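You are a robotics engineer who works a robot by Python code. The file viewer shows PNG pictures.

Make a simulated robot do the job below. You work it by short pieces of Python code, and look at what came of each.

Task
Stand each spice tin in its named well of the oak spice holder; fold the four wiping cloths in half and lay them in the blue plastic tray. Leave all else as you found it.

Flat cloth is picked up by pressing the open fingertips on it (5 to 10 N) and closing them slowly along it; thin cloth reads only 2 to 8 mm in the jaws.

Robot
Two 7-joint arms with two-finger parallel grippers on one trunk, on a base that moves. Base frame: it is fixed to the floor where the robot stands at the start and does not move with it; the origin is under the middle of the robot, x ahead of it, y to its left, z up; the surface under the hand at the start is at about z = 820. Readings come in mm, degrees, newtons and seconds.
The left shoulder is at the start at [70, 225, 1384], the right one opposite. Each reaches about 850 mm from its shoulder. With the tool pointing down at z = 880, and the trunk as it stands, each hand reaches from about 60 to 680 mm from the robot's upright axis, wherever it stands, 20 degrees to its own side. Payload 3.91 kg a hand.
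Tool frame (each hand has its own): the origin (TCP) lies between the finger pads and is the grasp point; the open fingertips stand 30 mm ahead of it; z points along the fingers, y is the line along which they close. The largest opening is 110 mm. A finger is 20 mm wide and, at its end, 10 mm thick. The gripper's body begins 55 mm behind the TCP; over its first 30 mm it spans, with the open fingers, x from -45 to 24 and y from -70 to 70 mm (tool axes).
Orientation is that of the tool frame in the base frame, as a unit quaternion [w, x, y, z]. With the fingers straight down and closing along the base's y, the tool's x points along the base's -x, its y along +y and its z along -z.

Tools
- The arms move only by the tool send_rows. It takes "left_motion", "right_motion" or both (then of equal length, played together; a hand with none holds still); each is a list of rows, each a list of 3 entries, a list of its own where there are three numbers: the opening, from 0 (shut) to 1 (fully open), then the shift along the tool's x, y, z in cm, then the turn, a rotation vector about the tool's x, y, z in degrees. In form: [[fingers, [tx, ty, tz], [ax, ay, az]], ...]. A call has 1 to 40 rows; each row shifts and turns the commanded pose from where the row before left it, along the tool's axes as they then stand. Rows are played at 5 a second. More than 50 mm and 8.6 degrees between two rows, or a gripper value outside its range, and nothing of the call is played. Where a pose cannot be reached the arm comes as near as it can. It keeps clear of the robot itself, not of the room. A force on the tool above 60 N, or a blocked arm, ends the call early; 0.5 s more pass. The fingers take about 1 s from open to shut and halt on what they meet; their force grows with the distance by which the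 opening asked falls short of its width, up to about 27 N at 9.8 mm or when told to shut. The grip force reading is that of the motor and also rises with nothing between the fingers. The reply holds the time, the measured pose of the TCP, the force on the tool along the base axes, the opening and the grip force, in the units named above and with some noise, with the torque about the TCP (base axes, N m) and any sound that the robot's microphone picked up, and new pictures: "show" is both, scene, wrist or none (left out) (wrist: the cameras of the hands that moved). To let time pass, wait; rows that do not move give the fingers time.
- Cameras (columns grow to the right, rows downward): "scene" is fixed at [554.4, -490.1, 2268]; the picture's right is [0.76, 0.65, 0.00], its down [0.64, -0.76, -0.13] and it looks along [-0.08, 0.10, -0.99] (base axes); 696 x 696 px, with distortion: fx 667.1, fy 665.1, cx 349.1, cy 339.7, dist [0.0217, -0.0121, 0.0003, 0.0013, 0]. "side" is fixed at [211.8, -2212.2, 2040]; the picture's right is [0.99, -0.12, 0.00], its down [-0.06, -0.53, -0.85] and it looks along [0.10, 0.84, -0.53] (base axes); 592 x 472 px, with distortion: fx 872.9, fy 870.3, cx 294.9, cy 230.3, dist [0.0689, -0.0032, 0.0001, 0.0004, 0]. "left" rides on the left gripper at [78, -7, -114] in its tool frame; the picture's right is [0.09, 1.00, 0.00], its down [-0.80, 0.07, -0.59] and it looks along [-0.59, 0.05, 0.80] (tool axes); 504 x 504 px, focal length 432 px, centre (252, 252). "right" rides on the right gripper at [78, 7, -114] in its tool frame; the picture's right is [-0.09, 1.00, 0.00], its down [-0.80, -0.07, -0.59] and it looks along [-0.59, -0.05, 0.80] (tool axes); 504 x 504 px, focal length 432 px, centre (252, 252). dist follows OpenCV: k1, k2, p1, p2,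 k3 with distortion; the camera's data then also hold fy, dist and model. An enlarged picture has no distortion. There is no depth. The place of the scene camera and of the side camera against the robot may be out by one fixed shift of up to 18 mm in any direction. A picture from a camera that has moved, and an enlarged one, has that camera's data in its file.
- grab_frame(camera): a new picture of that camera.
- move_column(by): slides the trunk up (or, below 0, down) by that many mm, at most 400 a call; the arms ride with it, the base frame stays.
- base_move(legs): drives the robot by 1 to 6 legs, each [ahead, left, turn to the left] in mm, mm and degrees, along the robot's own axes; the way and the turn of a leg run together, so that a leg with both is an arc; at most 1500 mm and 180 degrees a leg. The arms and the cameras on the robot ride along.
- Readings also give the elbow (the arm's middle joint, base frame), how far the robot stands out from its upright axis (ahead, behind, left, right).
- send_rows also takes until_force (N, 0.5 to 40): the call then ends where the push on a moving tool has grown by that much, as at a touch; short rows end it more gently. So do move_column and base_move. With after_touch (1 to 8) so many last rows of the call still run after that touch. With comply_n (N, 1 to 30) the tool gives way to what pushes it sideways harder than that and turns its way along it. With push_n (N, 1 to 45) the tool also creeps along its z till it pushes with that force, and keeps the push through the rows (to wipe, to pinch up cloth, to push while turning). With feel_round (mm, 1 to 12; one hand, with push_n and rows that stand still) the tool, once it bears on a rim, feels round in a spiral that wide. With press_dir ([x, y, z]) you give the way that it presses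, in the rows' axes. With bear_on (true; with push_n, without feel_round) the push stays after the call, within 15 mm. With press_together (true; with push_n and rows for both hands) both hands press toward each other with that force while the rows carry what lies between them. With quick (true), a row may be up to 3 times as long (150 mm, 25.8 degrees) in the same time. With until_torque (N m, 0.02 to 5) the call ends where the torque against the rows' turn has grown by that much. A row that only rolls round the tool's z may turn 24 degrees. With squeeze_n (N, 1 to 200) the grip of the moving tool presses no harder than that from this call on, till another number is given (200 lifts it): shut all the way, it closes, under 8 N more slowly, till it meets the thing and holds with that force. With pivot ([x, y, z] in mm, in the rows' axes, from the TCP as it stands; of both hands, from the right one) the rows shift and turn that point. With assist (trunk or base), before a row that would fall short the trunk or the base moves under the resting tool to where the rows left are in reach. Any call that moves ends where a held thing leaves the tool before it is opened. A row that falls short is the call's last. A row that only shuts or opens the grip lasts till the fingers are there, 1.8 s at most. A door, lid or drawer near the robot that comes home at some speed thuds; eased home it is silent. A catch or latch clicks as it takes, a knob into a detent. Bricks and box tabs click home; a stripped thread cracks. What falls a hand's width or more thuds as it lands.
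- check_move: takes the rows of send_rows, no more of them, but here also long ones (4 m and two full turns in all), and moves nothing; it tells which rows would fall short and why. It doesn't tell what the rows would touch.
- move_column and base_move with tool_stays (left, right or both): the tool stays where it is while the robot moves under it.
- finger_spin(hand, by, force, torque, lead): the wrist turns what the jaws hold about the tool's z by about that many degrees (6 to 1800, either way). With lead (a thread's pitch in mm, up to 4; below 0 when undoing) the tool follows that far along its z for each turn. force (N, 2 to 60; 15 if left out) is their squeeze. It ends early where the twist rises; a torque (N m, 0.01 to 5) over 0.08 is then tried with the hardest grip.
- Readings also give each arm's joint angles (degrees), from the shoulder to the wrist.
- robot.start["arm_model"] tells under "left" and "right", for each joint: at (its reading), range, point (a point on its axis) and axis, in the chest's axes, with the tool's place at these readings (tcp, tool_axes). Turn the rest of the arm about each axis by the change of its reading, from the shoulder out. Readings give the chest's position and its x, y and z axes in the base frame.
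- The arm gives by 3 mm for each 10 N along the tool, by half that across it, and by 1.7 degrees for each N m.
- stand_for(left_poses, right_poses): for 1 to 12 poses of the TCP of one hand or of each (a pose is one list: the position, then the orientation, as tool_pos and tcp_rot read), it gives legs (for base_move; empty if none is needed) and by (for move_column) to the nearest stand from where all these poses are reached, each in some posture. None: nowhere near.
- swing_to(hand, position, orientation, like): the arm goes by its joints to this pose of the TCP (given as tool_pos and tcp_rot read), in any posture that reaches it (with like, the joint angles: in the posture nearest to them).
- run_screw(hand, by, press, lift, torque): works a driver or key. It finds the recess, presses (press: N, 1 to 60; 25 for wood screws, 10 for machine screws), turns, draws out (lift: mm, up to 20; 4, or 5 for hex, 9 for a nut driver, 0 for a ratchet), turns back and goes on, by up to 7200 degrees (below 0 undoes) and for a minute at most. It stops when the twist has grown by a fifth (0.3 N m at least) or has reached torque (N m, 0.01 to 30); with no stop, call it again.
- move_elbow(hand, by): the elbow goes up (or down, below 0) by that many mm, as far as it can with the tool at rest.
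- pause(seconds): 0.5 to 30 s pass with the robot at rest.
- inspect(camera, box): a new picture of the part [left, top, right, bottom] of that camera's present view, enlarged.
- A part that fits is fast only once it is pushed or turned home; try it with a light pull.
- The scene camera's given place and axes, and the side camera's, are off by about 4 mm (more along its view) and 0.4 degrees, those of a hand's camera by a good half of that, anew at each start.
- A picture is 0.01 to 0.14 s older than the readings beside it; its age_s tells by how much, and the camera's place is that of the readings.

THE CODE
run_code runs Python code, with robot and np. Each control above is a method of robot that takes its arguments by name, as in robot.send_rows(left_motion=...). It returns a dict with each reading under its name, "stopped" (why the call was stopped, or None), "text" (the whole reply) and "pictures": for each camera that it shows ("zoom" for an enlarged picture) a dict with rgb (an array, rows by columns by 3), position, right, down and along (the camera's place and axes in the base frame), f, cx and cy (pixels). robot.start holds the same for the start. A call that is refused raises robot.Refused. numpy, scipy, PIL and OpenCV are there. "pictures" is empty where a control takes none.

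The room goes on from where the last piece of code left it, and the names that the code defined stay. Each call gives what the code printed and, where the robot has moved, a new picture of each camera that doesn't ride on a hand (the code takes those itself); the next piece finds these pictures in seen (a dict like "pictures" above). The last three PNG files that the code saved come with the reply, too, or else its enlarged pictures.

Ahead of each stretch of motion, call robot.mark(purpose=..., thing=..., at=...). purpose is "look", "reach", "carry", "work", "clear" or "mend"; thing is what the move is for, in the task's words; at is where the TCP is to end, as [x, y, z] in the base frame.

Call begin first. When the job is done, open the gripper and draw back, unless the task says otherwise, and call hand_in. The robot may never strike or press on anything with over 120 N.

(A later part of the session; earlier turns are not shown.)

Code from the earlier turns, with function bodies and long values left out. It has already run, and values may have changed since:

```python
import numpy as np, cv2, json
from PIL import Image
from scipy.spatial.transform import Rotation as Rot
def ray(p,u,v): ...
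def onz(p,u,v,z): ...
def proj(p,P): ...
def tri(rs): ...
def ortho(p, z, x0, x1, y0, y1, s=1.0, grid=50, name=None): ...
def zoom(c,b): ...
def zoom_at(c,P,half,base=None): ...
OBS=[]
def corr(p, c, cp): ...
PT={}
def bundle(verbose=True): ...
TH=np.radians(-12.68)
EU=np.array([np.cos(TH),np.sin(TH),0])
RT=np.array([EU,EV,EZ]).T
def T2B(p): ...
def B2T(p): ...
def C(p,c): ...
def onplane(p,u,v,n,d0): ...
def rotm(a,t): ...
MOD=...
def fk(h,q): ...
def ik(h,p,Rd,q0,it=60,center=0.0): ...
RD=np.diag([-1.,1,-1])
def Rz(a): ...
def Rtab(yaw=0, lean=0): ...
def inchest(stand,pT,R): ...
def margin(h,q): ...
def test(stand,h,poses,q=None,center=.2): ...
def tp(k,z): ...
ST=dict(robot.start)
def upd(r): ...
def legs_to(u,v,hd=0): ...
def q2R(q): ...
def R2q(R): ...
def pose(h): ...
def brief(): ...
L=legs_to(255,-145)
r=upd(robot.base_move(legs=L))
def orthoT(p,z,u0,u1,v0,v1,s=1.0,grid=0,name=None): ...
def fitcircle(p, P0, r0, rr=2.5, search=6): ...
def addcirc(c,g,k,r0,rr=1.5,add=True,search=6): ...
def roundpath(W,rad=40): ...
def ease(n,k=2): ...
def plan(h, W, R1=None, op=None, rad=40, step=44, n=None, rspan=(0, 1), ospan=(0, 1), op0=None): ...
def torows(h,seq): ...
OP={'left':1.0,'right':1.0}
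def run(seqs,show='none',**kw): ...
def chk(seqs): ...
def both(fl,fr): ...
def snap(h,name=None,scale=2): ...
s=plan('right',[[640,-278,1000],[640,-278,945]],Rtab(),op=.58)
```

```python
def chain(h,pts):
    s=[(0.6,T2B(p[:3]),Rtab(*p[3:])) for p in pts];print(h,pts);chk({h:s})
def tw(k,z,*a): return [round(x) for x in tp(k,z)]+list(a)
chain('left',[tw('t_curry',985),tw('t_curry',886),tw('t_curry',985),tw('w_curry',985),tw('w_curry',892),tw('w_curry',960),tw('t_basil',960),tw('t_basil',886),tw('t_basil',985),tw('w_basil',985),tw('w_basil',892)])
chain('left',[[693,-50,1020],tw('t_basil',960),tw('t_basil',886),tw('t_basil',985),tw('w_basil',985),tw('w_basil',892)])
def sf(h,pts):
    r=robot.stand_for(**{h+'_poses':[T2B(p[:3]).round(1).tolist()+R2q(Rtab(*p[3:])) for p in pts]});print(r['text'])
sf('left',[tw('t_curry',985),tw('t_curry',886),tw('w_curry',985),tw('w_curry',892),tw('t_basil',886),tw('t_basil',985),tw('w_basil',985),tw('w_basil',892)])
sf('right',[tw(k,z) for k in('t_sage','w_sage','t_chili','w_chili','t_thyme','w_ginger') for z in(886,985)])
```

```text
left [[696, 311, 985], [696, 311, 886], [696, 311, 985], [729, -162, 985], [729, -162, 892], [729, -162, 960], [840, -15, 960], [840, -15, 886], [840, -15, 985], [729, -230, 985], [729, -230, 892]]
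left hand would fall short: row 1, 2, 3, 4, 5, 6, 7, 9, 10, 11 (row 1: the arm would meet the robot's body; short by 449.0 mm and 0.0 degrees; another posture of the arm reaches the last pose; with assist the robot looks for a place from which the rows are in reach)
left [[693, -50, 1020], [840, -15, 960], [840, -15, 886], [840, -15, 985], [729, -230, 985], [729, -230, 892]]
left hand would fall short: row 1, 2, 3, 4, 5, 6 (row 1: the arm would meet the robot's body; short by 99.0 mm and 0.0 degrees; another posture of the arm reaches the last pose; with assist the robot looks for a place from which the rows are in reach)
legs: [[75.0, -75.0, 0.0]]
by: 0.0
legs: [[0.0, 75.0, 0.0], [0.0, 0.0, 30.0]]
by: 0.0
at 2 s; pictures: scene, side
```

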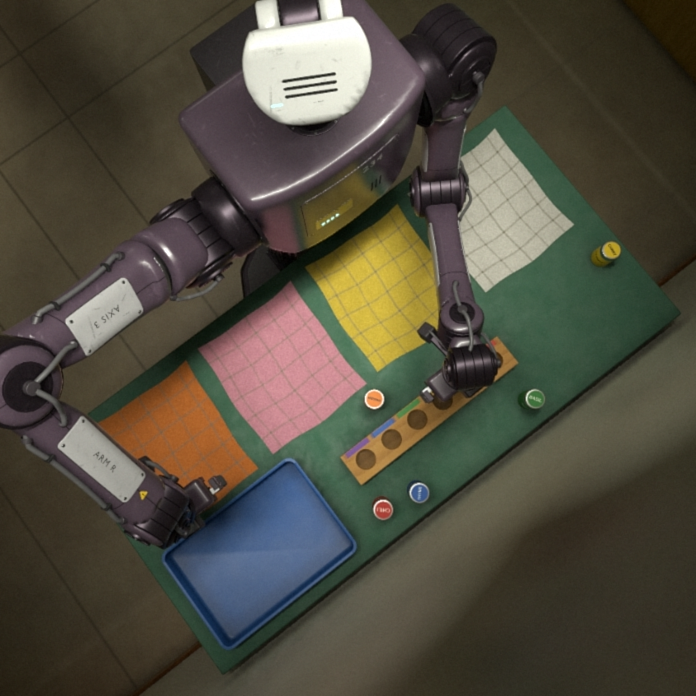

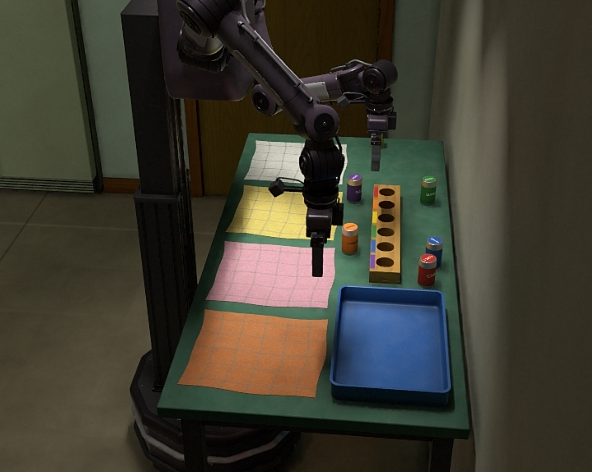

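```python
def sf1(h,p):
    r=robot.stand_for(**{h+'_poses':[T2B(p[:3]).round(1).tolist()+R2q(Rtab(*p[3:]))]});return r['text'].replace('\n',' ')
for h,ks in(('left',['t_curry','w_curry','t_basil','w_basil','t_sage','w_chili','w_ginger','t_ginger']),('right',['t_sage','w_sage','t_chili','w_chili','t_thyme','w_thyme','w_ginger','t_ginger','w_basil','w_curry','t_basil'])):
    for k in ks: print(h,k,[sf1(h,tw(k,z)) for z in(890,985)])
```

```text
left t_curry ['legs: [] by: 0.0', 'legs: [] by: 0.0']
left w_curry ['legs: [[75.0, 0.0, 0.0]] by: 0.0', 'legs: [] by: -100.0']
left t_basil ['legs: [] by: -300.0', 'legs: [] by: -200.0']
left w_basil ['legs: [[75.0, -75.0, 0.0]] by: 0.0', 'legs: [] by: -200.0']
left t_sage ['legs: [] by: 0.0', 'legs: [] by: 0.0']
left w_chili ['legs: [] by: 0.0', 'legs: [] by: 0.0']
left w_ginger ['legs: [[75.0, 0.0, 0.0]] by: 0.0', 'legs: [] by: -100.0']
left t_ginger ['legs: [[0.0, -75.0, 0.0]] by: 0.0', 'legs: [[0.0, -75.0, 0.0]] by: 0.0']
right t_sage ['legs: [[75.0, 75.0, 0.0]] by: 0.0', 'legs: [] by: -300.0']
right w_sage ['legs: [] by: 0.0', 'legs: [] by: 0.0']
right t_chili ['legs: [[75.0, 0.0, 0.0]] by: 0.0', 'legs: [] by: -100.0']
right w_chili ['legs: [] by: -300.0', 'legs: [] by: -200.0']
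right t_thyme ['legs: [[75.0, 0.0, 0.0]] by: -100.0', 'legs: [[75.0, 0.0, 0.0]] by: 0.0']
right w_thyme ['legs: [] by: 0.0', 'legs: [] by: 0.0']
right w_ginger ['legs: [[0.0, 75.0, 0.0], [0.0, 0.0, 15.0]] by: 0.0', 'legs: [[0.0, 150.0, 0.0]] by: 0.0']
right t_ginger ['legs: [] by: 0.0', 'legs: [] by: 0.0']
right w_basil ['legs: [[0.0, 75.0, 0.0]] by: 0.0', 'legs: [[0.0, 75.0, 0.0]] by: 0.0']
right w_curry ['legs: [[0.0, 0.0, 15.0]] by: 0.0', 'legs: [[0.0, 0.0, 15.0]] by: 0.0']
right t_basil ['legs: [[75.0, 75.0, 0.0]] by: -300.0', 'legs: [[75.0, 75.0, 0.0]] by: -200.0']
at 2 s; pictures: scene, side
```

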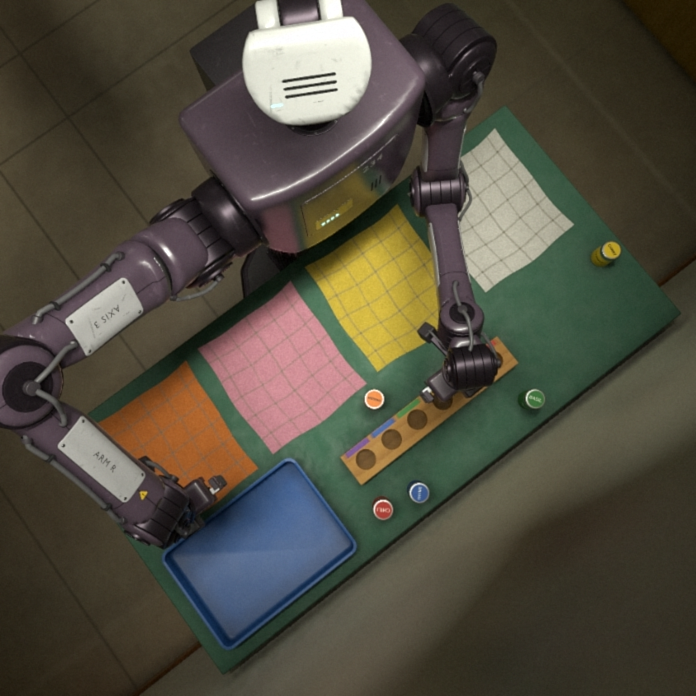

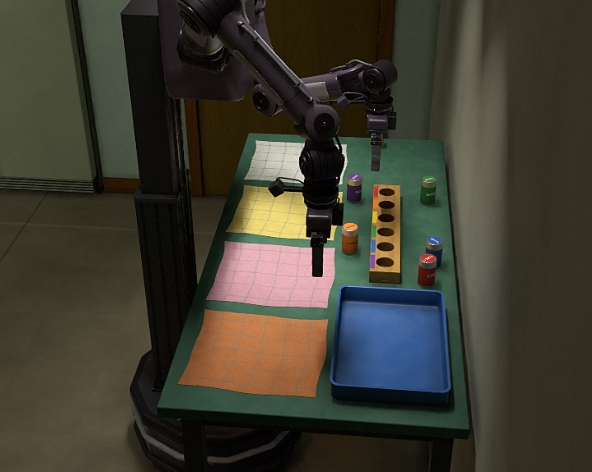

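```python
import time
def fkb(h,Q):
    m=MOD[h];N=len(Q);R=np.tile(np.eye(3),(N,1,1));t=np.zeros((N,3));P=[];A=[]
    for i in range(7):
        P.append(R@m['pt'][i]+t);A.append(R@m['ax'][i])
        x,y,z=m['ax'][i];K=np.array([[0,-z,y],[z,0,-x],[-y,x,0]]);a=np.radians(Q[:,i]-m['at'][i])[:,None,None]
        Ri=np.eye(3)+np.sin(a)*K+(1-np.cos(a))*(K@K)
        t=t+np.einsum('nij,nj->ni',R,m['pt'][i]-Ri@m['pt'][i]);R=R@Ri
    return R@m['tcp']+t,R@m['R'],np.stack(P,1),np.stack(A,1)
rs=np.random.RandomState(0)
def allik(h,p,Rd,N=200,it=45):
    rng=MOD[h]['rng'];Q=rs.uniform(rng[:,0]*.9,rng[:,1]*.9,(N,7))
    for k in range(it):
        x,R,P,A=fkb(h,Q)
        e=np.c_[p-x,200*Rot.from_matrix(Rd@R.transpose(0,2,1)).as_rotvec()]
        J=np.concatenate([np.cross(A,x[:,None]-P),200*A],2).transpose(0,2,1)
        dq=np.einsum('nij,ni->nj',J,np.linalg.solve(J@J.transpose(0,2,1)+100*np.eye(6),e[...,None])[...,0])
        dq*=np.minimum(1,.4/np.abs(dq).max(1).clip(1e-9))[:,None]
        Q=np.clip(Q+np.degrees(dq),rng[:,0],rng[:,1])
    ok=np.linalg.norm(e,axis=1)<1
    return Q[ok],P[ok]
def margs(h,Q): r=MOD[h]['rng'];return np.minimum(Q-r[:,0],r[:,1]-Q).min(1)
t0=time.time()
for zc in(1383,1283,1183):
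  st=(253,-144,0,zc);print(st)
  for h,k in(('left','t_basil'),('left','w_basil'),('left','t_curry'),('right','w_chili'),('right','t_thyme'),('right','w_ginger'),('right','t_ginger')):
    for z in(886,985):
        Q,P=allik(h,*inchest(st,tp(k,z),Rtab()))
        out=[]
        if len(Q):
            m=margs(h,Q)
            for name,sel in(('down',(abs(Q[:,2])<60)&(Q[:,1]<60)),('out',(Q[:,2]<-60)&(Q[:,0]>20)),('up',(Q[:,1]>90)&(Q[:,0]<20))):
                if sel.any(): i=np.where(sel)[0][m[sel].argmax()];out.append(f'{name} m{m[i]:.0f} {Q[i].round().astype(int).tolist()}')
        print(' ',h[0],k,z,out)
print(time.time()-t0)
```

```text
(253, -144, 0, 1383)
  l t_basil 886 ['down m27 [44, 4, -23, 37, -57, -68, 70]', 'out m23 [72, 4, -113, 34, -61, 9, 125]']
  l t_basil 985 ['down m15 [30, -5, -12, 69, 9, -100, 4]', 'out m23 [90, 11, -124, 58, -60, 17, 142]']
  l w_basil 886 ['down m11 [47, -12, -55, 37, -68, -56, 114]', 'out m11 [50, -12, -63, 36, -70, -48, 119]']
  l w_basil 985 ['down m7 [24, -16, -41, 72, 25, -101, 18]', 'out m11 [83, -10, -110, 60, -70, 4, 161]']
  l t_curry 886 ['down m26 [12, 11, 37, 73, -54, -89, 16]', 'out m31 [70, 62, -108, 73, -53, 1, 103]']
  l t_curry 985 ['down m9 [11, 7, 31, 94, -1, -106, -31]', 'out m19 [87, 70, -112, 86, -65, 1, 106]', 'up m7 [-59, 131, 8, 92, -33, 18, 127]']
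  r w_chili 886 ['down m6 [39, -17, -41, 39, -51, -72, 92]', 'out m5 [51, -18, -60, 27, -65, -50, 113]']
  r w_chili 985 ['down m4 [25, -19, -38, 68, 11, -99, 31]', 'out m8 [79, -15, -104, 50, -75, -1, 156]']
  r t_thyme 886 ['down m28 [38, 5, -10, 44, -48, -76, 52]', 'out m27 [74, 10, -119, 38, -57, 14, 126]']
  r t_thyme 985 ['down m15 [29, -2, -5, 70, 2, -100, 3]', 'out m22 [91, 18, -125, 60, -59, 18, 137]']
  r w_ginger 886 ['down m16 [36, -7, -40, 50, -68, -71, 104]', 'out m17 [67, -5, -103, 50, -67, -11, 146]']
  r w_ginger 985 ['down m12 [21, -11, -38, 79, 23, -103, 17]', 'out m11 [82, -1, -105, 68, -73, -2, 159]']
  r t_ginger 886 ['down m23 [-10, 2, -15, 102, -3, -92, 18]', 'out m21 [71, 33, -113, 96, -59, -19, 151]']
  r t_ginger 985 ['down m7 [-8, 2, -15, 115, -1, -108, 16]', 'out m11 [79, 39, -103, 109, -73, -15, 159]']
(253, -144, 0, 1283)
  l t_basil 886 ['down m15 [30, -5, -10, 70, 3, -100, 9]', 'out m23 [90, 12, -123, 58, -61, 17, 141]']
  l t_basil 985 ['down m1 [35, -5, -12, 78, 7, -114, 6]', 'out m20 [105, 14, -127, 69, -64, 25, 146]']
  l w_basil 886 ['down m7 [24, -16, -41, 72, 26, -102, 18]', 'out m10 [80, -9, -104, 58, -74, -1, 158]']
  l w_basil 985 ['down m0 [26, -20, -32, 82, -3, -115, 40]', 'out m5 [94, -7, -103, 68, -79, 9, 165]']
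  l t_curry 886 ['down m9 [11, 6, 31, 94, -2, -106, -30]', 'out m19 [99, 68, -128, 87, -60, 5, 109]', 'up m5 [-61, 126, 14, 91, -39, 16, 123]']
  l t_curry 985 ['out m10 [121, 71, -135, 94, -74, 8, 110]', 'up m24 [-42, 121, 15, 97, -57, 19, 118]']
  r w_chili 886 ['down m4 [25, -19, -38, 68, 11, -99, 31]', 'out m8 [79, -15, -103, 50, -75, -2, 156]']
  r w_chili 985 ['down m2 [30, -21, -37, 77, 8, -113, 35]', 'out m6 [95, -13, -106, 62, -77, 13, 166]']
  r t_thyme 886 ['down m15 [29, -3, -4, 70, -2, -100, 6]', 'out m22 [91, 18, -125, 60, -59, 18, 137]']
  r t_thyme 985 ['down m1 [34, -4, -2, 79, -5, -114, 8]', 'out m6 [95, 24, -107, 64, -78, 10, 131]']
  r w_ginger 886 ['down m12 [21, -11, -38, 80, 20, -103, 19]', 'out m11 [84, -1, -108, 69, -71, 1, 161]']
  r w_ginger 985 ['out m6 [95, 2, -104, 77, -78, 8, 166]']
  r t_ginger 886 ['down m7 [-7, 2, -15, 115, -1, -108, 16]', 'out m12 [81, 39, -107, 110, -71, -13, 160]']
  r t_ginger 985 ['out m4 [99, 40, -107, 119, -77, 0, 168]', 'up m0 [-66, 146, 55, 121, -62, 7, 172]']
(253, -144, 0, 1183)
  l t_basil 886 ['down m1 [34, -6, -9, 79, 0, -114, 11]', 'out m18 [104, 14, -125, 68, -66, 24, 145]']
  l t_basil 985 ['out m10 [114, 14, -123, 69, -74, 32, 142]']
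  l w_basil 886 ['down m0 [27, -18, -35, 82, 5, -115, 34]', 'out m5 [96, -7, -106, 69, -77, 12, 167]']
  l w_basil 985 ['out m6 [135, -17, -137, 84, -30, 48, -161]']
  l t_curry 886 ['out m7 [113, 73, -125, 93, -77, 6, 109]', 'up m25 [-41, 122, 13, 97, -56, 19, 118]']
  l t_curry 985 ['out m0 [144, 67, -147, 95, -83, 18, 110]', 'up m17 [-25, 124, 11, 99, -67, 28, 115]']
  r w_chili 886 ['down m2 [29, -21, -36, 78, 4, -113, 37]', 'out m6 [95, -12, -105, 62, -78, 12, 165]']
  r w_chili 985 ['out m4 [111, -12, -107, 66, -78, 28, 168]']
  r t_thyme 886 ['down m1 [34, -3, -3, 79, -2, -114, 6]', 'out m19 [105, 20, -126, 69, -65, 24, 139]']
  r t_thyme 985 ['out m11 [121, 17, -136, 74, -63, 38, 143]']
  r w_ginger 886 ['out m6 [96, 1, -104, 77, -77, 9, 166]']
  r w_ginger 985 ['out m5 [135, -9, -136, 90, -35, 44, -167]']
  r t_ginger 886 ['out m4 [98, 40, -106, 119, -77, 0, 168]', 'up m0 [-66, 145, 55, 121, -63, 7, 172]']
  r t_ginger 985 ['out m1 [115, 41, -104, 123, -82, 17, 171]', 'up m1 [-64, 139, 74, 123, -80, 18, 171]']
3.316115617752075
at 2 s; pictures: none, as the robot has not moved
```

```python
def stand():
    x,y,hd=ST['robot x, y, heading'];b=B2T([x,y,0]);return (b[0],b[1],hd-np.degrees(TH),ST['chest position'][2])
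def chest2T(st,p): return Rz(st[2])@(p+[4,0,0])+[st[0],st[1],st[3]]
def bestq(h,pT,R,st=None,kind='out'):
    st=st or stand();Q,P=allik(h,*inchest(st,pT,R),N=400)
    sel={'out':(Q[:,2]<-60)&(Q[:,0]>20),'up':(Q[:,1]>90)&(Q[:,0]<20)}[kind]
    Q=Q[sel];return Q[margs(h,Q).argmax()] if len(Q) else None
def simswing(h,q1):
    q0=np.array(ST[h+'_joint angles']);st=stand()
    for f in np.linspace(0,1,9):
        x,R,P,A=fk(h,q0+(q1-q0)*f);print(round(f,2),chest2T(st,x).round(),'z axis',R[:,2].round(2),'elbow',chest2T(st,P[3]).round())
ql=bestq('left',tp('t_curry',965),Rtab(-10));print(ql.round());simswing('left',ql)
qr=bestq('right',tp('t_ginger',965),Rtab(10));print(qr.round());simswing('right',qr)
```

```text
[  88.   68. -118.   84.  -60.    2.   97.]
0.0 [ 693. -145. 1047.] z axis [ 0. -0. -1.] elbow [ 412.   36. 1100.]
0.12 [ 757. -152. 1059.] z axis [ 0.37  0.08 -0.92] elbow [ 456.   82. 1114.]
0.25 [ 801. -156. 1061.] z axis [ 0.61  0.06 -0.79] elbow [ 493.  129. 1140.]
0.38 [ 830. -140. 1044.] z axis [ 0.71 -0.02 -0.7 ] elbow [ 520.  175. 1176.]
0.5 [ 846.  -91. 1012.] z axis [ 0.7  -0.07 -0.71] elbow [ 535.  219. 1219.]
0.62 [847.  -4. 979.] z axis [ 0.6  -0.06 -0.8 ] elbow [ 535.  261. 1265.]
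0.75 [825. 108. 959.] z axis [ 0.44  0.01 -0.9 ] elbow [ 519.  298. 1308.]
0.88 [774. 222. 956.] z axis [ 0.23  0.05 -0.97] elbow [ 490.  330. 1344.]
1.0 [696. 311. 965.] z axis [ 0.  0. -1.] elbow [ 450.  356. 1370.]
[  89.   34. -121.  109.  -60.  -10.  152.]
0.0 [ 591. -650. 1081.] z axis [ 0. -0. -1.] elbow [ 385. -609. 1551.]
0.12 [ 564. -642. 1042.] z axis [ 0.04  0.1  -0.99] elbow [ 342. -641. 1505.]
0.25 [ 555. -595.  995.] z axis [ 0.06  0.22 -0.97] elbow [ 324. -661. 1445.]
0.38 [ 562. -520.  957.] z axis [ 0.04  0.34 -0.94] elbow [ 333. -667. 1385.]
0.5 [ 577. -434.  938.] z axis [-0.01  0.43 -0.9 ] elbow [ 368. -659. 1335.]
0.62 [ 590. -355.  935.] z axis [-0.08  0.44 -0.89] elbow [ 421. -639. 1306.]
0.75 [ 599. -297.  941.] z axis [-0.13  0.37 -0.92] elbow [ 482. -608. 1303.]
0.88 [ 612. -271.  950.] z axis [-0.11  0.22 -0.97] elbow [ 539. -567. 1326.]
1.0 [ 640. -277.  965.] z axis [-0. -0. -1.] elbow [ 582. -518. 1372.]
at 2 s; pictures: none, as the robot has not moved
```

```python
def swing(h,pT,R,q):
    return upd(robot.swing_to(hand=h,position=T2B(pT).round(1).tolist(),orientation=R2q(R),like=[float(x) for x in np.round(q,1)]))
def mark(purpose,thing,pT): robot.mark(purpose=purpose,thing=thing,at=T2B(pT).round().tolist())
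ql=bestq('left',tp('t_curry',980),Rtab(-10));print(ql.round())
mark('reach','curry tin',tp('t_curry',886))
r=swing('left',tp('t_curry',980),Rtab(-10),ql);brief()
g=snap('left','left.png')
addcirc('left',g,'t_curry',17,1,add=False);addcirc('left',g,'t_curry',19.3,.75,add=False)
chain('left',[tw('t_curry',886,-10),tw('t_curry',985,-10),tw('w_curry',985,-10),tw('w_curry',892,-10),tw('w_curry',960,-10),tw('t_basil',960,-10),tw('t_basil',886,-10),tw('t_basil',985,-10),tw('w_basil',985,-10),tw('w_basil',892,-10)])
```

```text
[  92.   69. -120.   86.  -62.    3.   97.]
t 5.5 stopped None base [ 253.2 -144.6] 0.08 chest z 1383.9
  left uvz [697.2 310.8 979.6] rot [ 0.1  0.4 -9.8] open 110.2 grip 0.1 F [0.5, -0.3, -1.3] q [92.1, 68.9, -120.1, 85.7, -62.1, 2.8, 97.2]
  right uvz [ 593.1 -652.6 1076.5] rot [0.1 0.1 0.2] open 110.2 grip 0.2 F [-1.7, -1.0, -1.5] q [-15.1, 127.6, -28.8, 110.1, -35.4, 20.4, 115.7]
left t_curry d [ 0.2 -1.1] r 16.69 score 0.87
left t_curry d [-1.7 -1.3] r 18.4 score 0.98
left [[696, 311, 886, -10], [696, 311, 985, -10], [729, -162, 985, -10], [729, -162, 892, -10], [729, -162, 960, -10], [840, -15, 960, -10], [840, -15, 886, -10], [840, -15, 985, -10], [729, -230, 985, -10], [729, -230, 892, -10]]
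every row is in reach
at 6 s; pictures: scene, side, left.png
```

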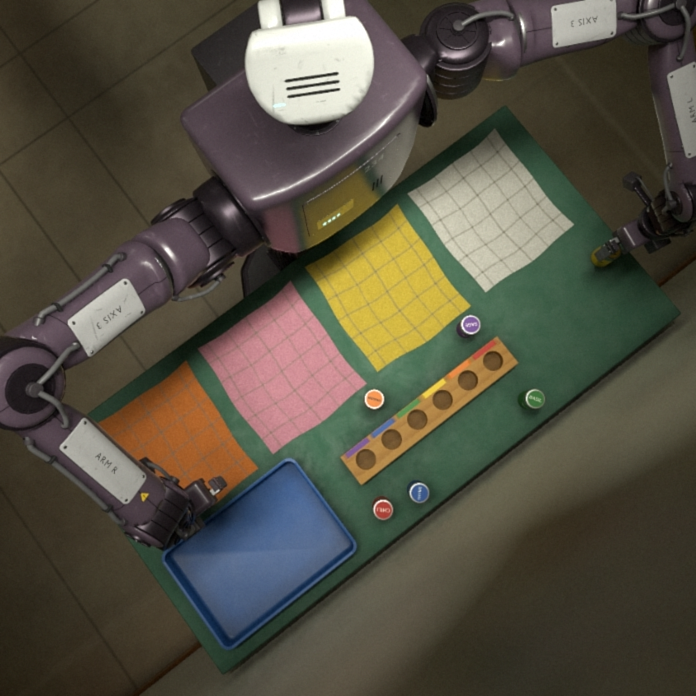

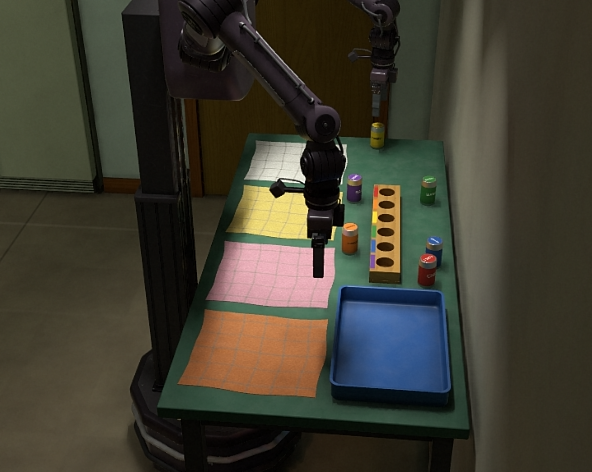

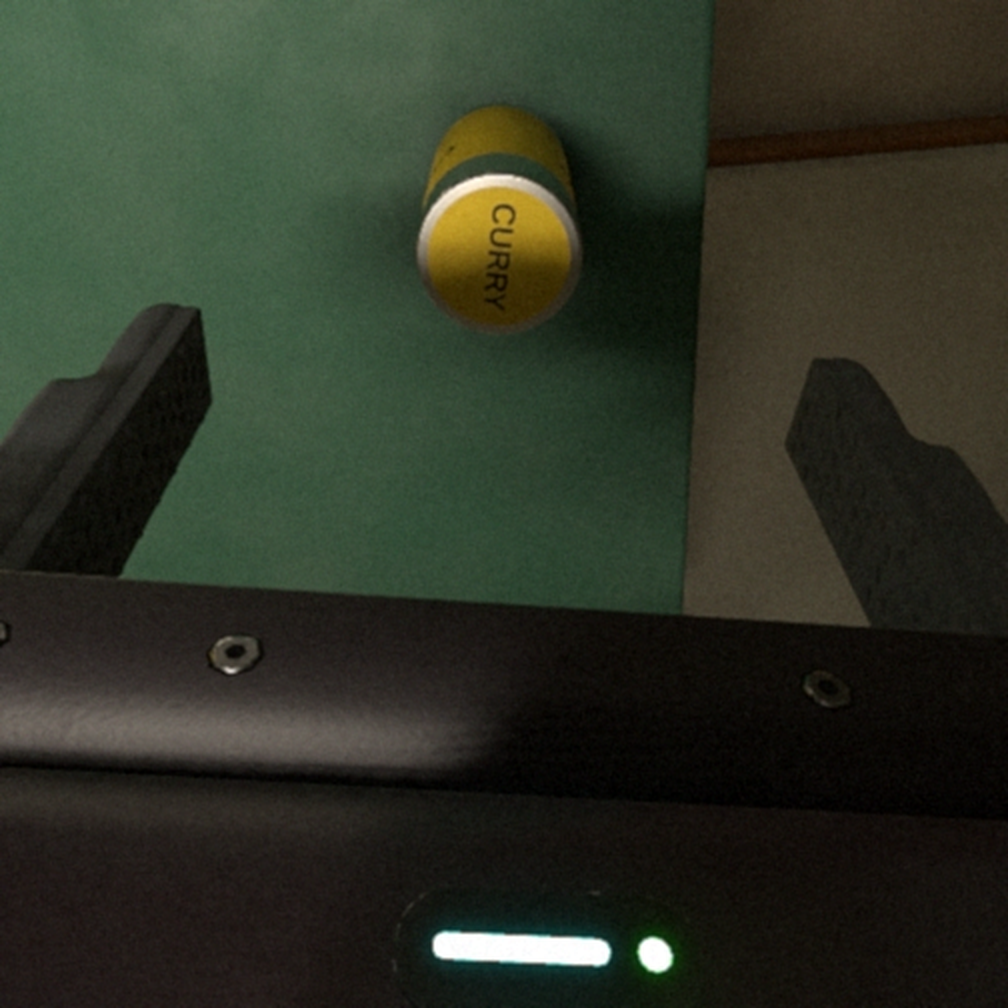

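```python
print('wall foot',B2T(onz(C(g,'left'),430,66,0)).round(), 'baseboard top', B2T(onz(C(g,'left'),430,78,70)).round())
addcirc('left',g,'t_curry',16.7,.4);bundle(False)
def hold(h,op,n=1):
    p,R=pose(h);return [(op,p,R)]*n
ZG=886
def grasp(h,k,yaw,op=.56,ospan=(0,.6)):
    s=plan(h,[tp(k,ZG)],Rtab(yaw),op=op,ospan=ospan,step=30)
    s+=[(op,)+s[-1][1:],(0.0,)+s[-1][1:]]
    r=run({h:s},squeeze_n=15);brief()
grasp('left','t_curry',-10)
g=snap('left','left.png')
```

```text
wall foot [908. 720.   0.] baseboard top [915. 698.  70.]
left t_curry d [ 0.2 -1. ] r 16.69 score 0.87
  res left t_basil [0.1  0.92]
>> ["left joints allow a turn about the tool's z of: [280.0, -80.0]"]
t 9.2 stopped None base [ 253.3 -144.6] 0.08 chest z 1384.3
  left uvz [696.2 308.4 886.3] rot [ -0.1  -0.2 -10.3] open 39.4 grip 12.9 F [1.5, 1.6, 0.5] q [78.8, 60.4, -122.5, 75.0, -47.2, 4.7, 97.8]
  right uvz [ 593.  -652.7 1076.4] rot [0.1 0.1 0.2] open 110.2 grip 0.1 F [-0.7, 0.0, -1.5] q [-15.1, 127.5, -28.9, 110.1, -35.4, 20.3, 115.6]
at 9 s; pictures: scene, side, left.png
```

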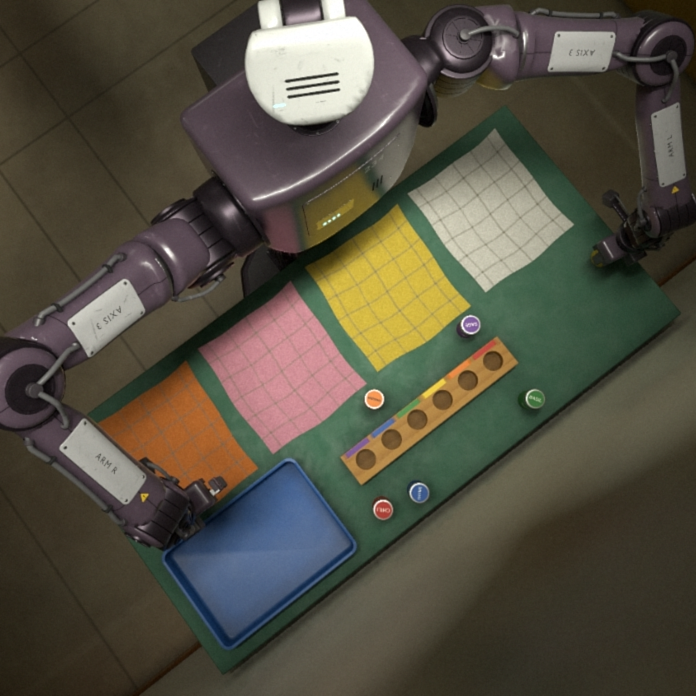

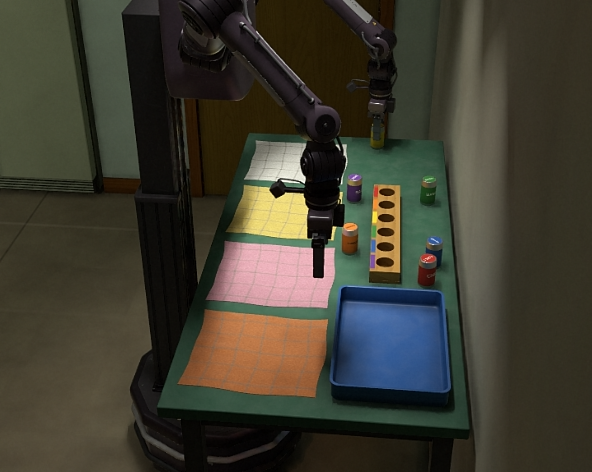

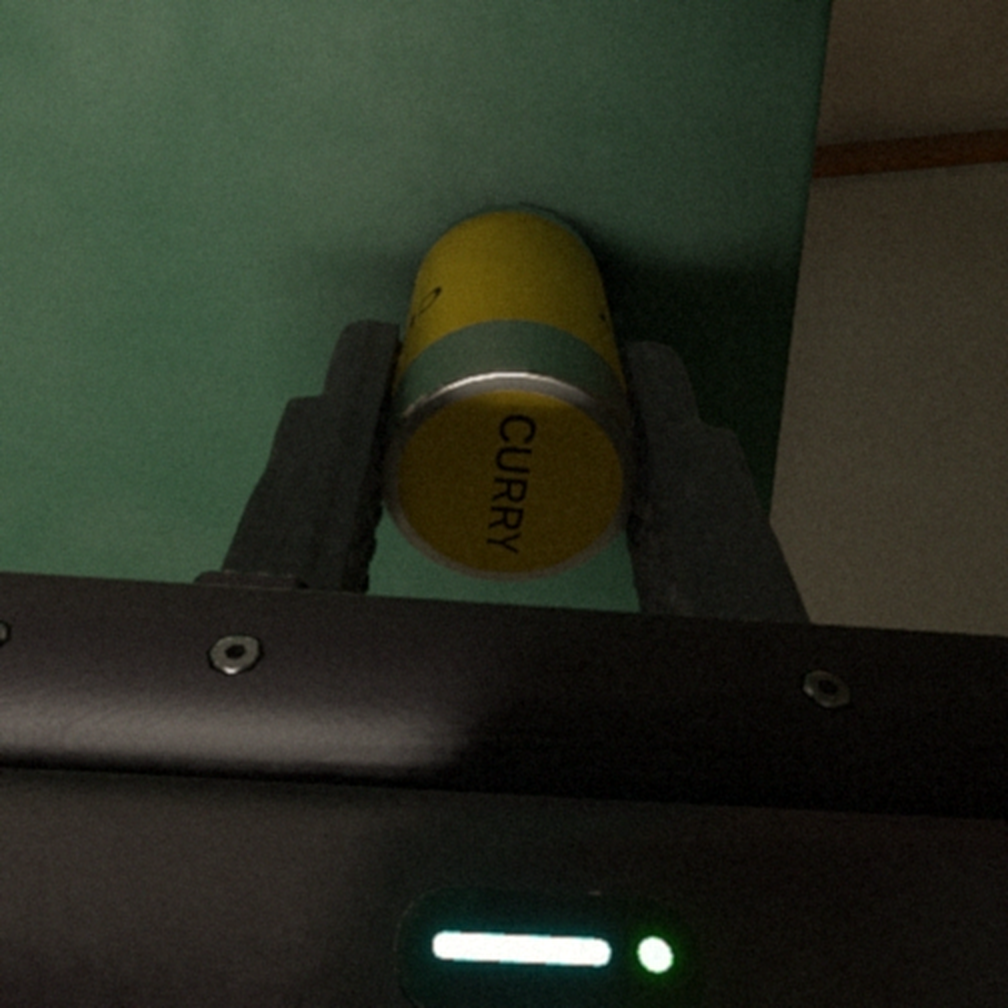

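```python
def inhand(h,g,ztop):
    # lid centre in tool frame
    p,R=pose(h);q=C(g,h)
    P0=p.copy();P0[2]=ztop
    P,r,s_=fitcircle(q,P0,16.7,.4,4.5);t=R.T@(P-p)
    print('lid in tool',t.round(1),'r',round(r,2),'score',round(s_,2));return t
HT=inhand('left',g,PT['t_curry'][2]);print('pre-grasp est in tool',(pose('left')[1].T@(PT['t_curry']-pose('left')[0])).round(1))
```

```text
lid in tool [ 0.2  0.6 -5.6] r 16.96 score 0.92
pre-grasp est in tool [ 1.   0.7 -5.6]
at 9 s; pictures: none, as the robot has not moved
```

```python
WK=['w_chili','w_ginger','w_curry','w_basil','w_thyme','w_sage']
def tcp_for(well,HT,R,z):
    P=np.array(well,float).copy();P[2]=z;off=R@HT;P[:2]-=off[:2];return B2T(P)
def carry(h,name,R,zc=985,via=(),zh=929,rad=50):
    p=B2T(pose(h)[0]);t=tcp_for(PT['w_'+name],HT,R,zh)
    mark('carry',name+' tin',[t[0],t[1],892])
    s=plan(h,[[p[0],p[1],zc]]+list(via)+[[t[0],t[1],zc],t],R,op=0,rad=rad)
    run({h:s});brief()
def wellcheck(h,name,skip=()):
    g=snap(h,h+'.png');q=C(g,h);i=WK.index('w_'+name);ds=[]
    for j in(i-2,i-1,i+1,i+2):
        if 0<=j<6 and WK[j] not in skip:
            u,v=proj(q,PT[WK[j]])
            if 10<u<494 and 10<v<290:
                P,r,s_=fitcircle(q,PT[WK[j]],21.2,.4,3);print(WK[j],B2T(P-PT[WK[j]])[:2].round(1),round(r,2),round(s_,2));ds.append(P-PT[WK[j]])
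    im=cv2.resize(g['rgb'],None,fx=2,fy=2,interpolation=cv2.INTER_CUBIC);im=(255*(im/255.)**.7).astype(np.uint8)
    a=np.linspace(0,2*np.pi,48);D=np.stack([np.cos(a),np.sin(a),0*a],-1)
    for k in WK:
        for u,v in proj(q,PT[k]+21.2*D)*2+.5: cv2.circle(im,(int(round(u)),int(round(v))),1,(0,255,255),-1)
    p,R=pose(h);b=p+R@HT+[0,0,-71.5]
    for u,v in proj(q,b+19*D)*2+.5: cv2.circle(im,(int(round(u)),int(round(v))),1,(255,0,255),-1)
    Image.fromarray(im[:640]).save(h+'.png')
    print('tin minus well',B2T(b-PT['w_'+name]).round(1))
    return g,ds
carry('left','curry',Rtab(-10),zc=965)
g,ds=wellcheck('left','curry')
```

```text
>> ["left joints allow a turn about the tool's z of: [340.0, -40.0]"]
t 12.8 stopped None base [ 253.3 -144.6] 0.08 chest z 1382.9
  left uvz [ 728.3 -163.6  928.7] rot [ -0.1  -0.2 -10.2] open 39.1 grip 15.1 F [0.6, -0.1, -1.3] q [76.9, 2.5, -109.1, 67.4, -66.6, -5.0, 145.8]
  right uvz [ 593.3 -653.4 1076.2] rot [0.1 0.1 0.2] open 110.2 grip 0.1 F [-1.1, 0.0, -0.9] q [-14.6, 127.8, -29.1, 110.6, -35.5, 20.3, 115.8]
w_ginger [0.2 0.2] 21.24 0.89
w_basil [ 0.2 -0. ] 21.3 1.05
tin minus well [ 0.  -0.6 11.2]
at 13 s; pictures: scene, side, left.png
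```

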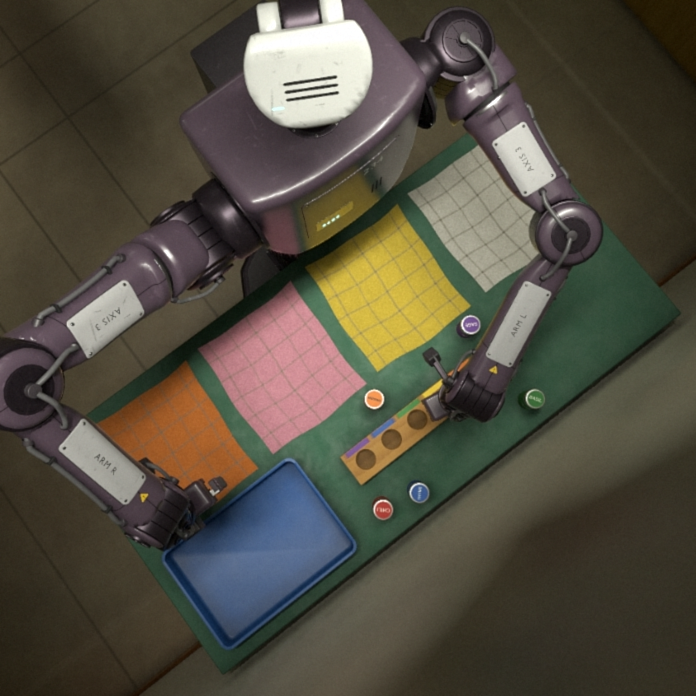

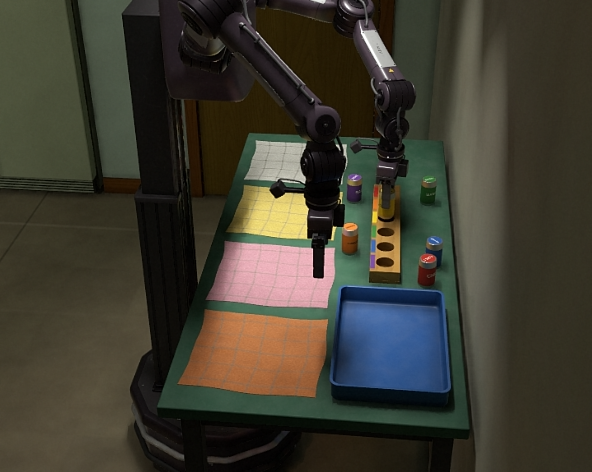

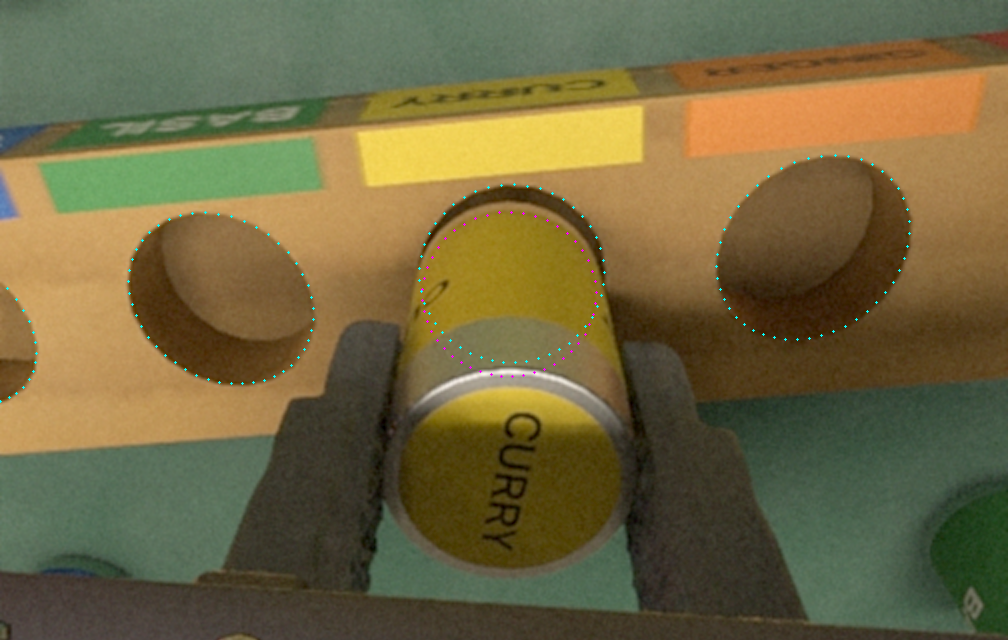

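```python
def insert(h,name,R,d=(0,0),zend=889):
    t=tcp_for(PT['w_'+name],HT,R,zend)+[d[0],d[1],0];p=B2T(pose(h)[0])
    zs_=[p[2]-7]+list(np.linspace(p[2]-7,zend,8)[1:])
    s=[(0.,T2B([t[0],t[1],z]),R) for z in zs_]
    r=run({h:s},until_force=6);brief();return r
r=insert('left','curry',Rtab(-10),(0.8,0.3))
g=snap('left','left.png')
```

```text
>> ["left joints allow a turn about the tool's z of: [340.0, -100.0]", "stopped in row 8 (left hand): the force on the tool changed by as much as was asked; the commanded pose now lies on the row's line, as far along as the tool got"]
t 15.1 stopped stopped in row 8 (left hand): the force on the tool changed by as much as was asked; the commanded pose now lies on the row's line, as far along as the tool got base [ 253.3 -144.6] 0.08 chest z 1383.2
  left uvz [ 729.2 -162.6  895. ] rot [ 0.1  0.  -9.6] open 39.1 grip 15.9 F [-1.1, 0.1, -1.3] q [73.7, 0.2, -112.1, 61.8, -62.9, -4.5, 143.9]
  right uvz [ 593.3 -653.5 1075.8] rot [0.1 0.2 0.2] open 110.2 grip 0.1 F [-0.9, -1.2, -1.6] q [-14.7, 127.8, -29.0, 110.5, -35.5, 20.3, 115.8]
at 15 s; pictures: scene, side, left.png
```

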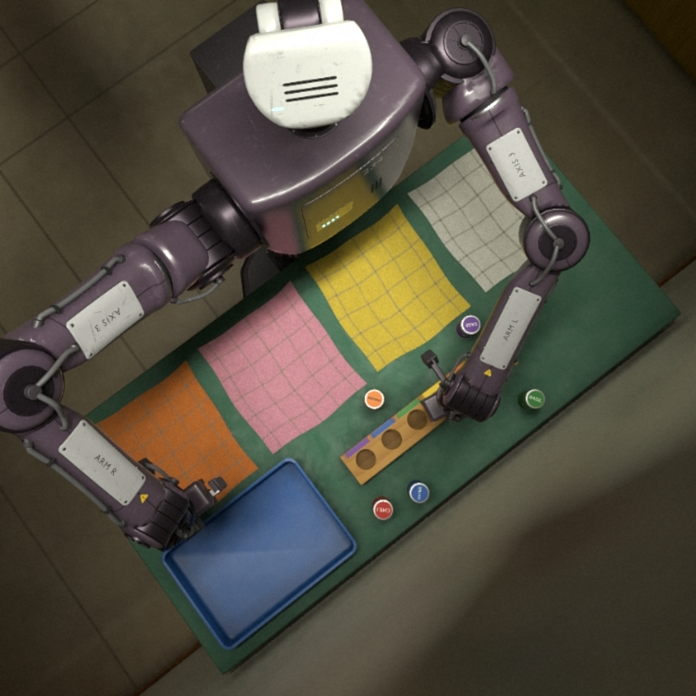

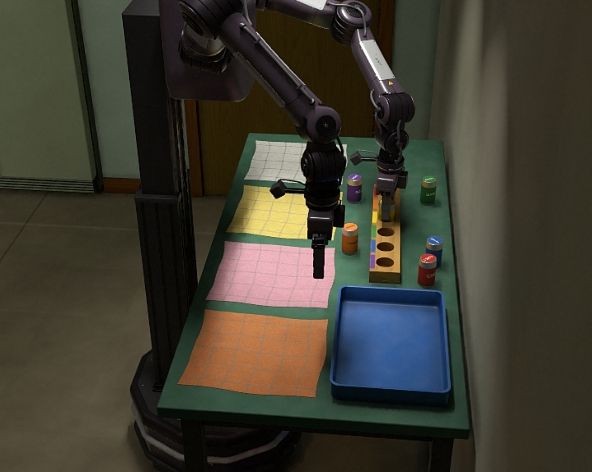

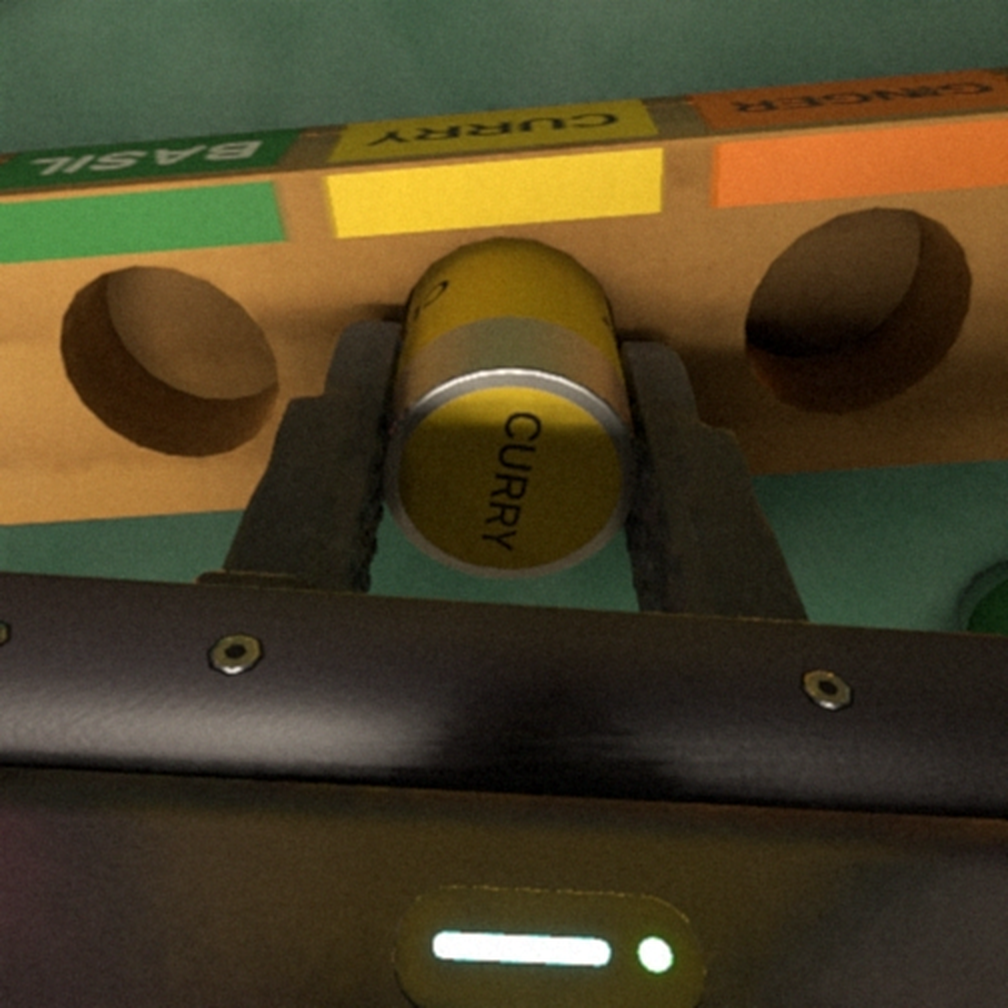

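```python
def release(h,name,zup=935,op=.47):
    p,R=pose(h);pT=B2T(p)
    mark('clear',name+' tin',[pT[0],pT[1],zup])
    run({h:[(op,p,R)]})
def goto_tin(h,name,R,zc=955,zh=948,via=(),op=.56):
    p=B2T(pose(h)[0]);t=tp('t_'+name,zh)
    mark('reach',name+' tin',tp('t_'+name,ZG))
    s=plan(h,[[p[0],p[1],zc]]+list(via)+[[t[0],t[1],max(zc,zh)],t] if zc-zh>15 else [[p[0],p[1],zc]]+list(via)+[t],R,op=op,rad=25,rspan=(.25,1),ospan=(.3,.9))
    run({h:s});brief()
    g=snap(h,h+'.png');addcirc(h,g,'t_'+name,16.8,.4,search=4.5);bundle(False);print(name,B2T(PT['t_'+name]).round(1));return g
RL=Rtab(-3,7)
chain('left',[[729,-162,955,-10],tw('t_basil',948,-3,7),tw('t_basil',886,-3,7),tw('t_basil',985,-3,7),tw('w_basil',985,-3,7),tw('w_basil',890,-3,7)])
release('left','curry');print(ST['left_opening'])
g=goto_tin('left','basil',RL)
```

```text
left [[729, -162, 955, -10], [839, -16, 948, -3, 7], [839, -16, 886, -3, 7], [839, -16, 985, -3, 7], [728, -231, 985, -3, 7], [728, -231, 890, -3, 7]]
every row is in reach
>> ["left joints allow a turn about the tool's z of: [340.0, -100.0]"]
52.0
>> ["left joints allow a turn about the tool's z of: [330.0, -210.0]"]
t 18.3 stopped None base [ 253.3 -144.6] 0.08 chest z 1383.7
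  left uvz [841.  -15.9 947.7] rot [ 0.2 -6.6 -3.1] open 62.2 grip 0.0 F [-0.5, 0.0, -1.0] q [80.9, 17.7, -110.5, 61.5, -60.5, -1.7, 132.8]
  right uvz [ 593.2 -653.9 1075.8] rot [0.2 0.1 0.2] open 110.2 grip 0.0 F [-1.0, -0.8, -0.3] q [-14.7, 127.7, -29.2, 110.4, -35.4, 20.3, 115.7]
left t_basil d [0.8 0.3] r 16.87 score 1.05
  res left t_basil [0.11 1.08]
basil [839.6 -15.8 892.2]
at 18 s; pictures: scene, side, left.png
```

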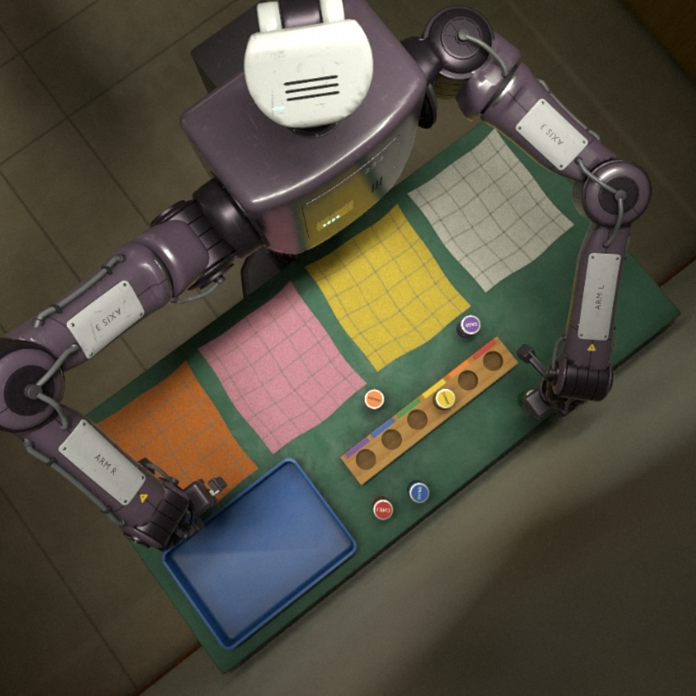

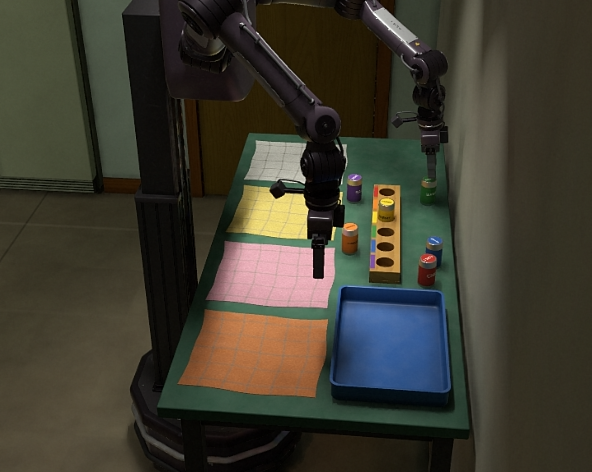

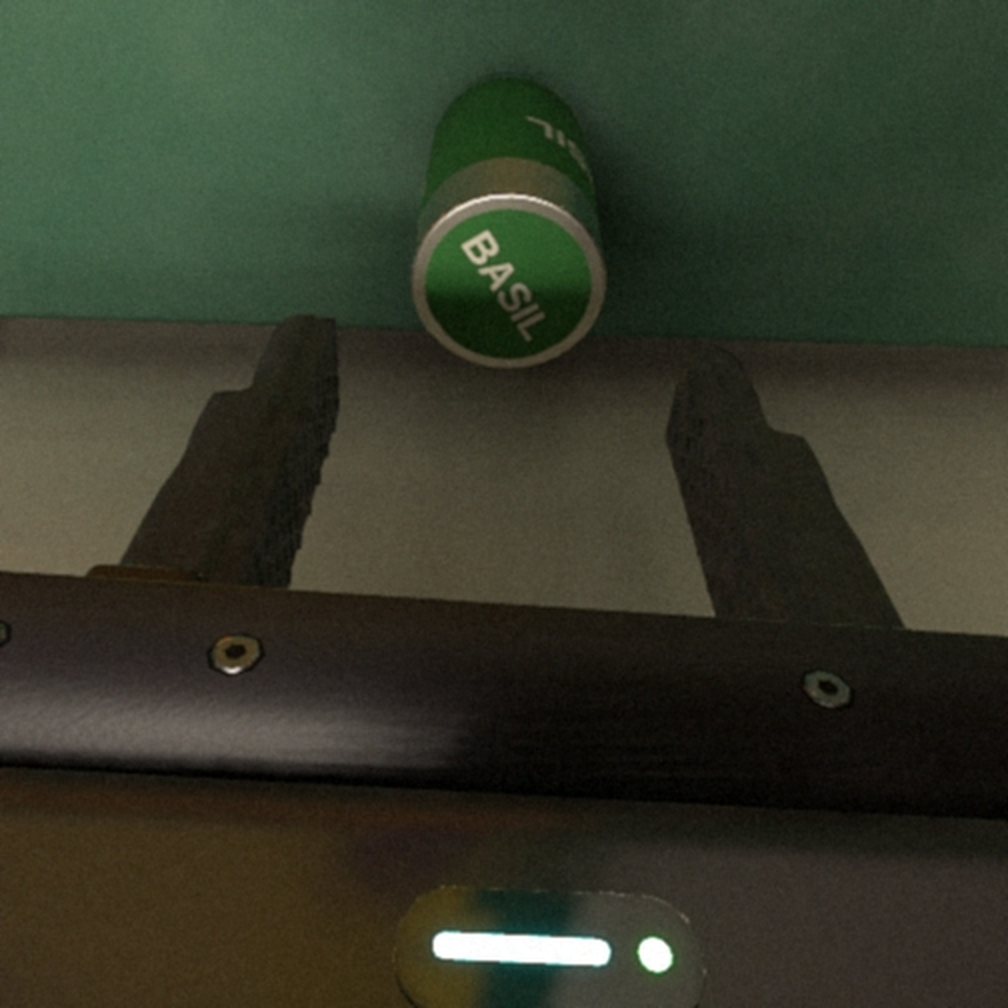

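```python
def grasp(h,name,R,op=.56):
    global HT
    s=plan(h,[tp('t_'+name,ZG)+[1.0 if R[:,2]@EU>.05 else 0,0,0]],R,op=op,ospan=(0,.5),step=28)
    s+=[(0.0,)+s[-1][1:]]
    r=run({h:s},squeeze_n=15);brief()
    g=snap(h,h+'_g.png',1);HT=inhand(h,g,PT['t_'+name][2])
    assert 36<ST[h+'_opening']<42
grasp('left','basil',RL)
carry('left','basil',RL,zc=988)
g,ds=wellcheck('left','basil',skip=['w_curry'])
```

```text
>> ["left joints allow a turn about the tool's z of: [320.0, -190.0]"]
t 21.1 stopped None base [ 253.3 -144.6] 0.08 chest z 1383.3
  left uvz [840.5 -15.9 885.8] rot [ 0.3 -7.2 -3.2] open 39.4 grip 13.6 F [2.1, -0.7, -2.1] q [74.6, 12.8, -114.4, 51.9, -53.5, -0.9, 130.4]
  right uvz [ 593.3 -653.6 1075.9] rot [0.1 0.2 0.2] open 110.2 grip 0.1 F [-1.1, -1.0, -0.2] q [-14.7, 127.7, -29.2, 110.4, -35.4, 20.3, 115.7]
lid in tool [-1.4  0.7 -6.3] r 16.94 score 1.2
>> ["left joints allow a turn about the tool's z of: [150.0, -70.0]"]
t 23.5 stopped None base [ 253.3 -144.6] 0.08 chest z 1383.4
  left uvz [ 728.  -230.5  928.4] rot [-0. -7. -3.] open 39.1 grip 12.8 F [-1.4, 0.9, -1.1] q [73.6, -7.4, -106.7, 60.3, -66.5, -13.7, 155.1]
  right uvz [ 593.5 -652.9 1076.3] rot [0.1 0.1 0.2] open 110.2 grip 0.0 F [-1.1, -0.9, -1.3] q [-14.7, 127.8, -29.0, 110.6, -35.5, 20.2, 115.9]
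w_thyme [0.5 0.1] 21.35 1.07
tin minus well [ 0.6  0.4 11.4]
at 23 s; pictures: scene, side, left_g.png, left.png
```

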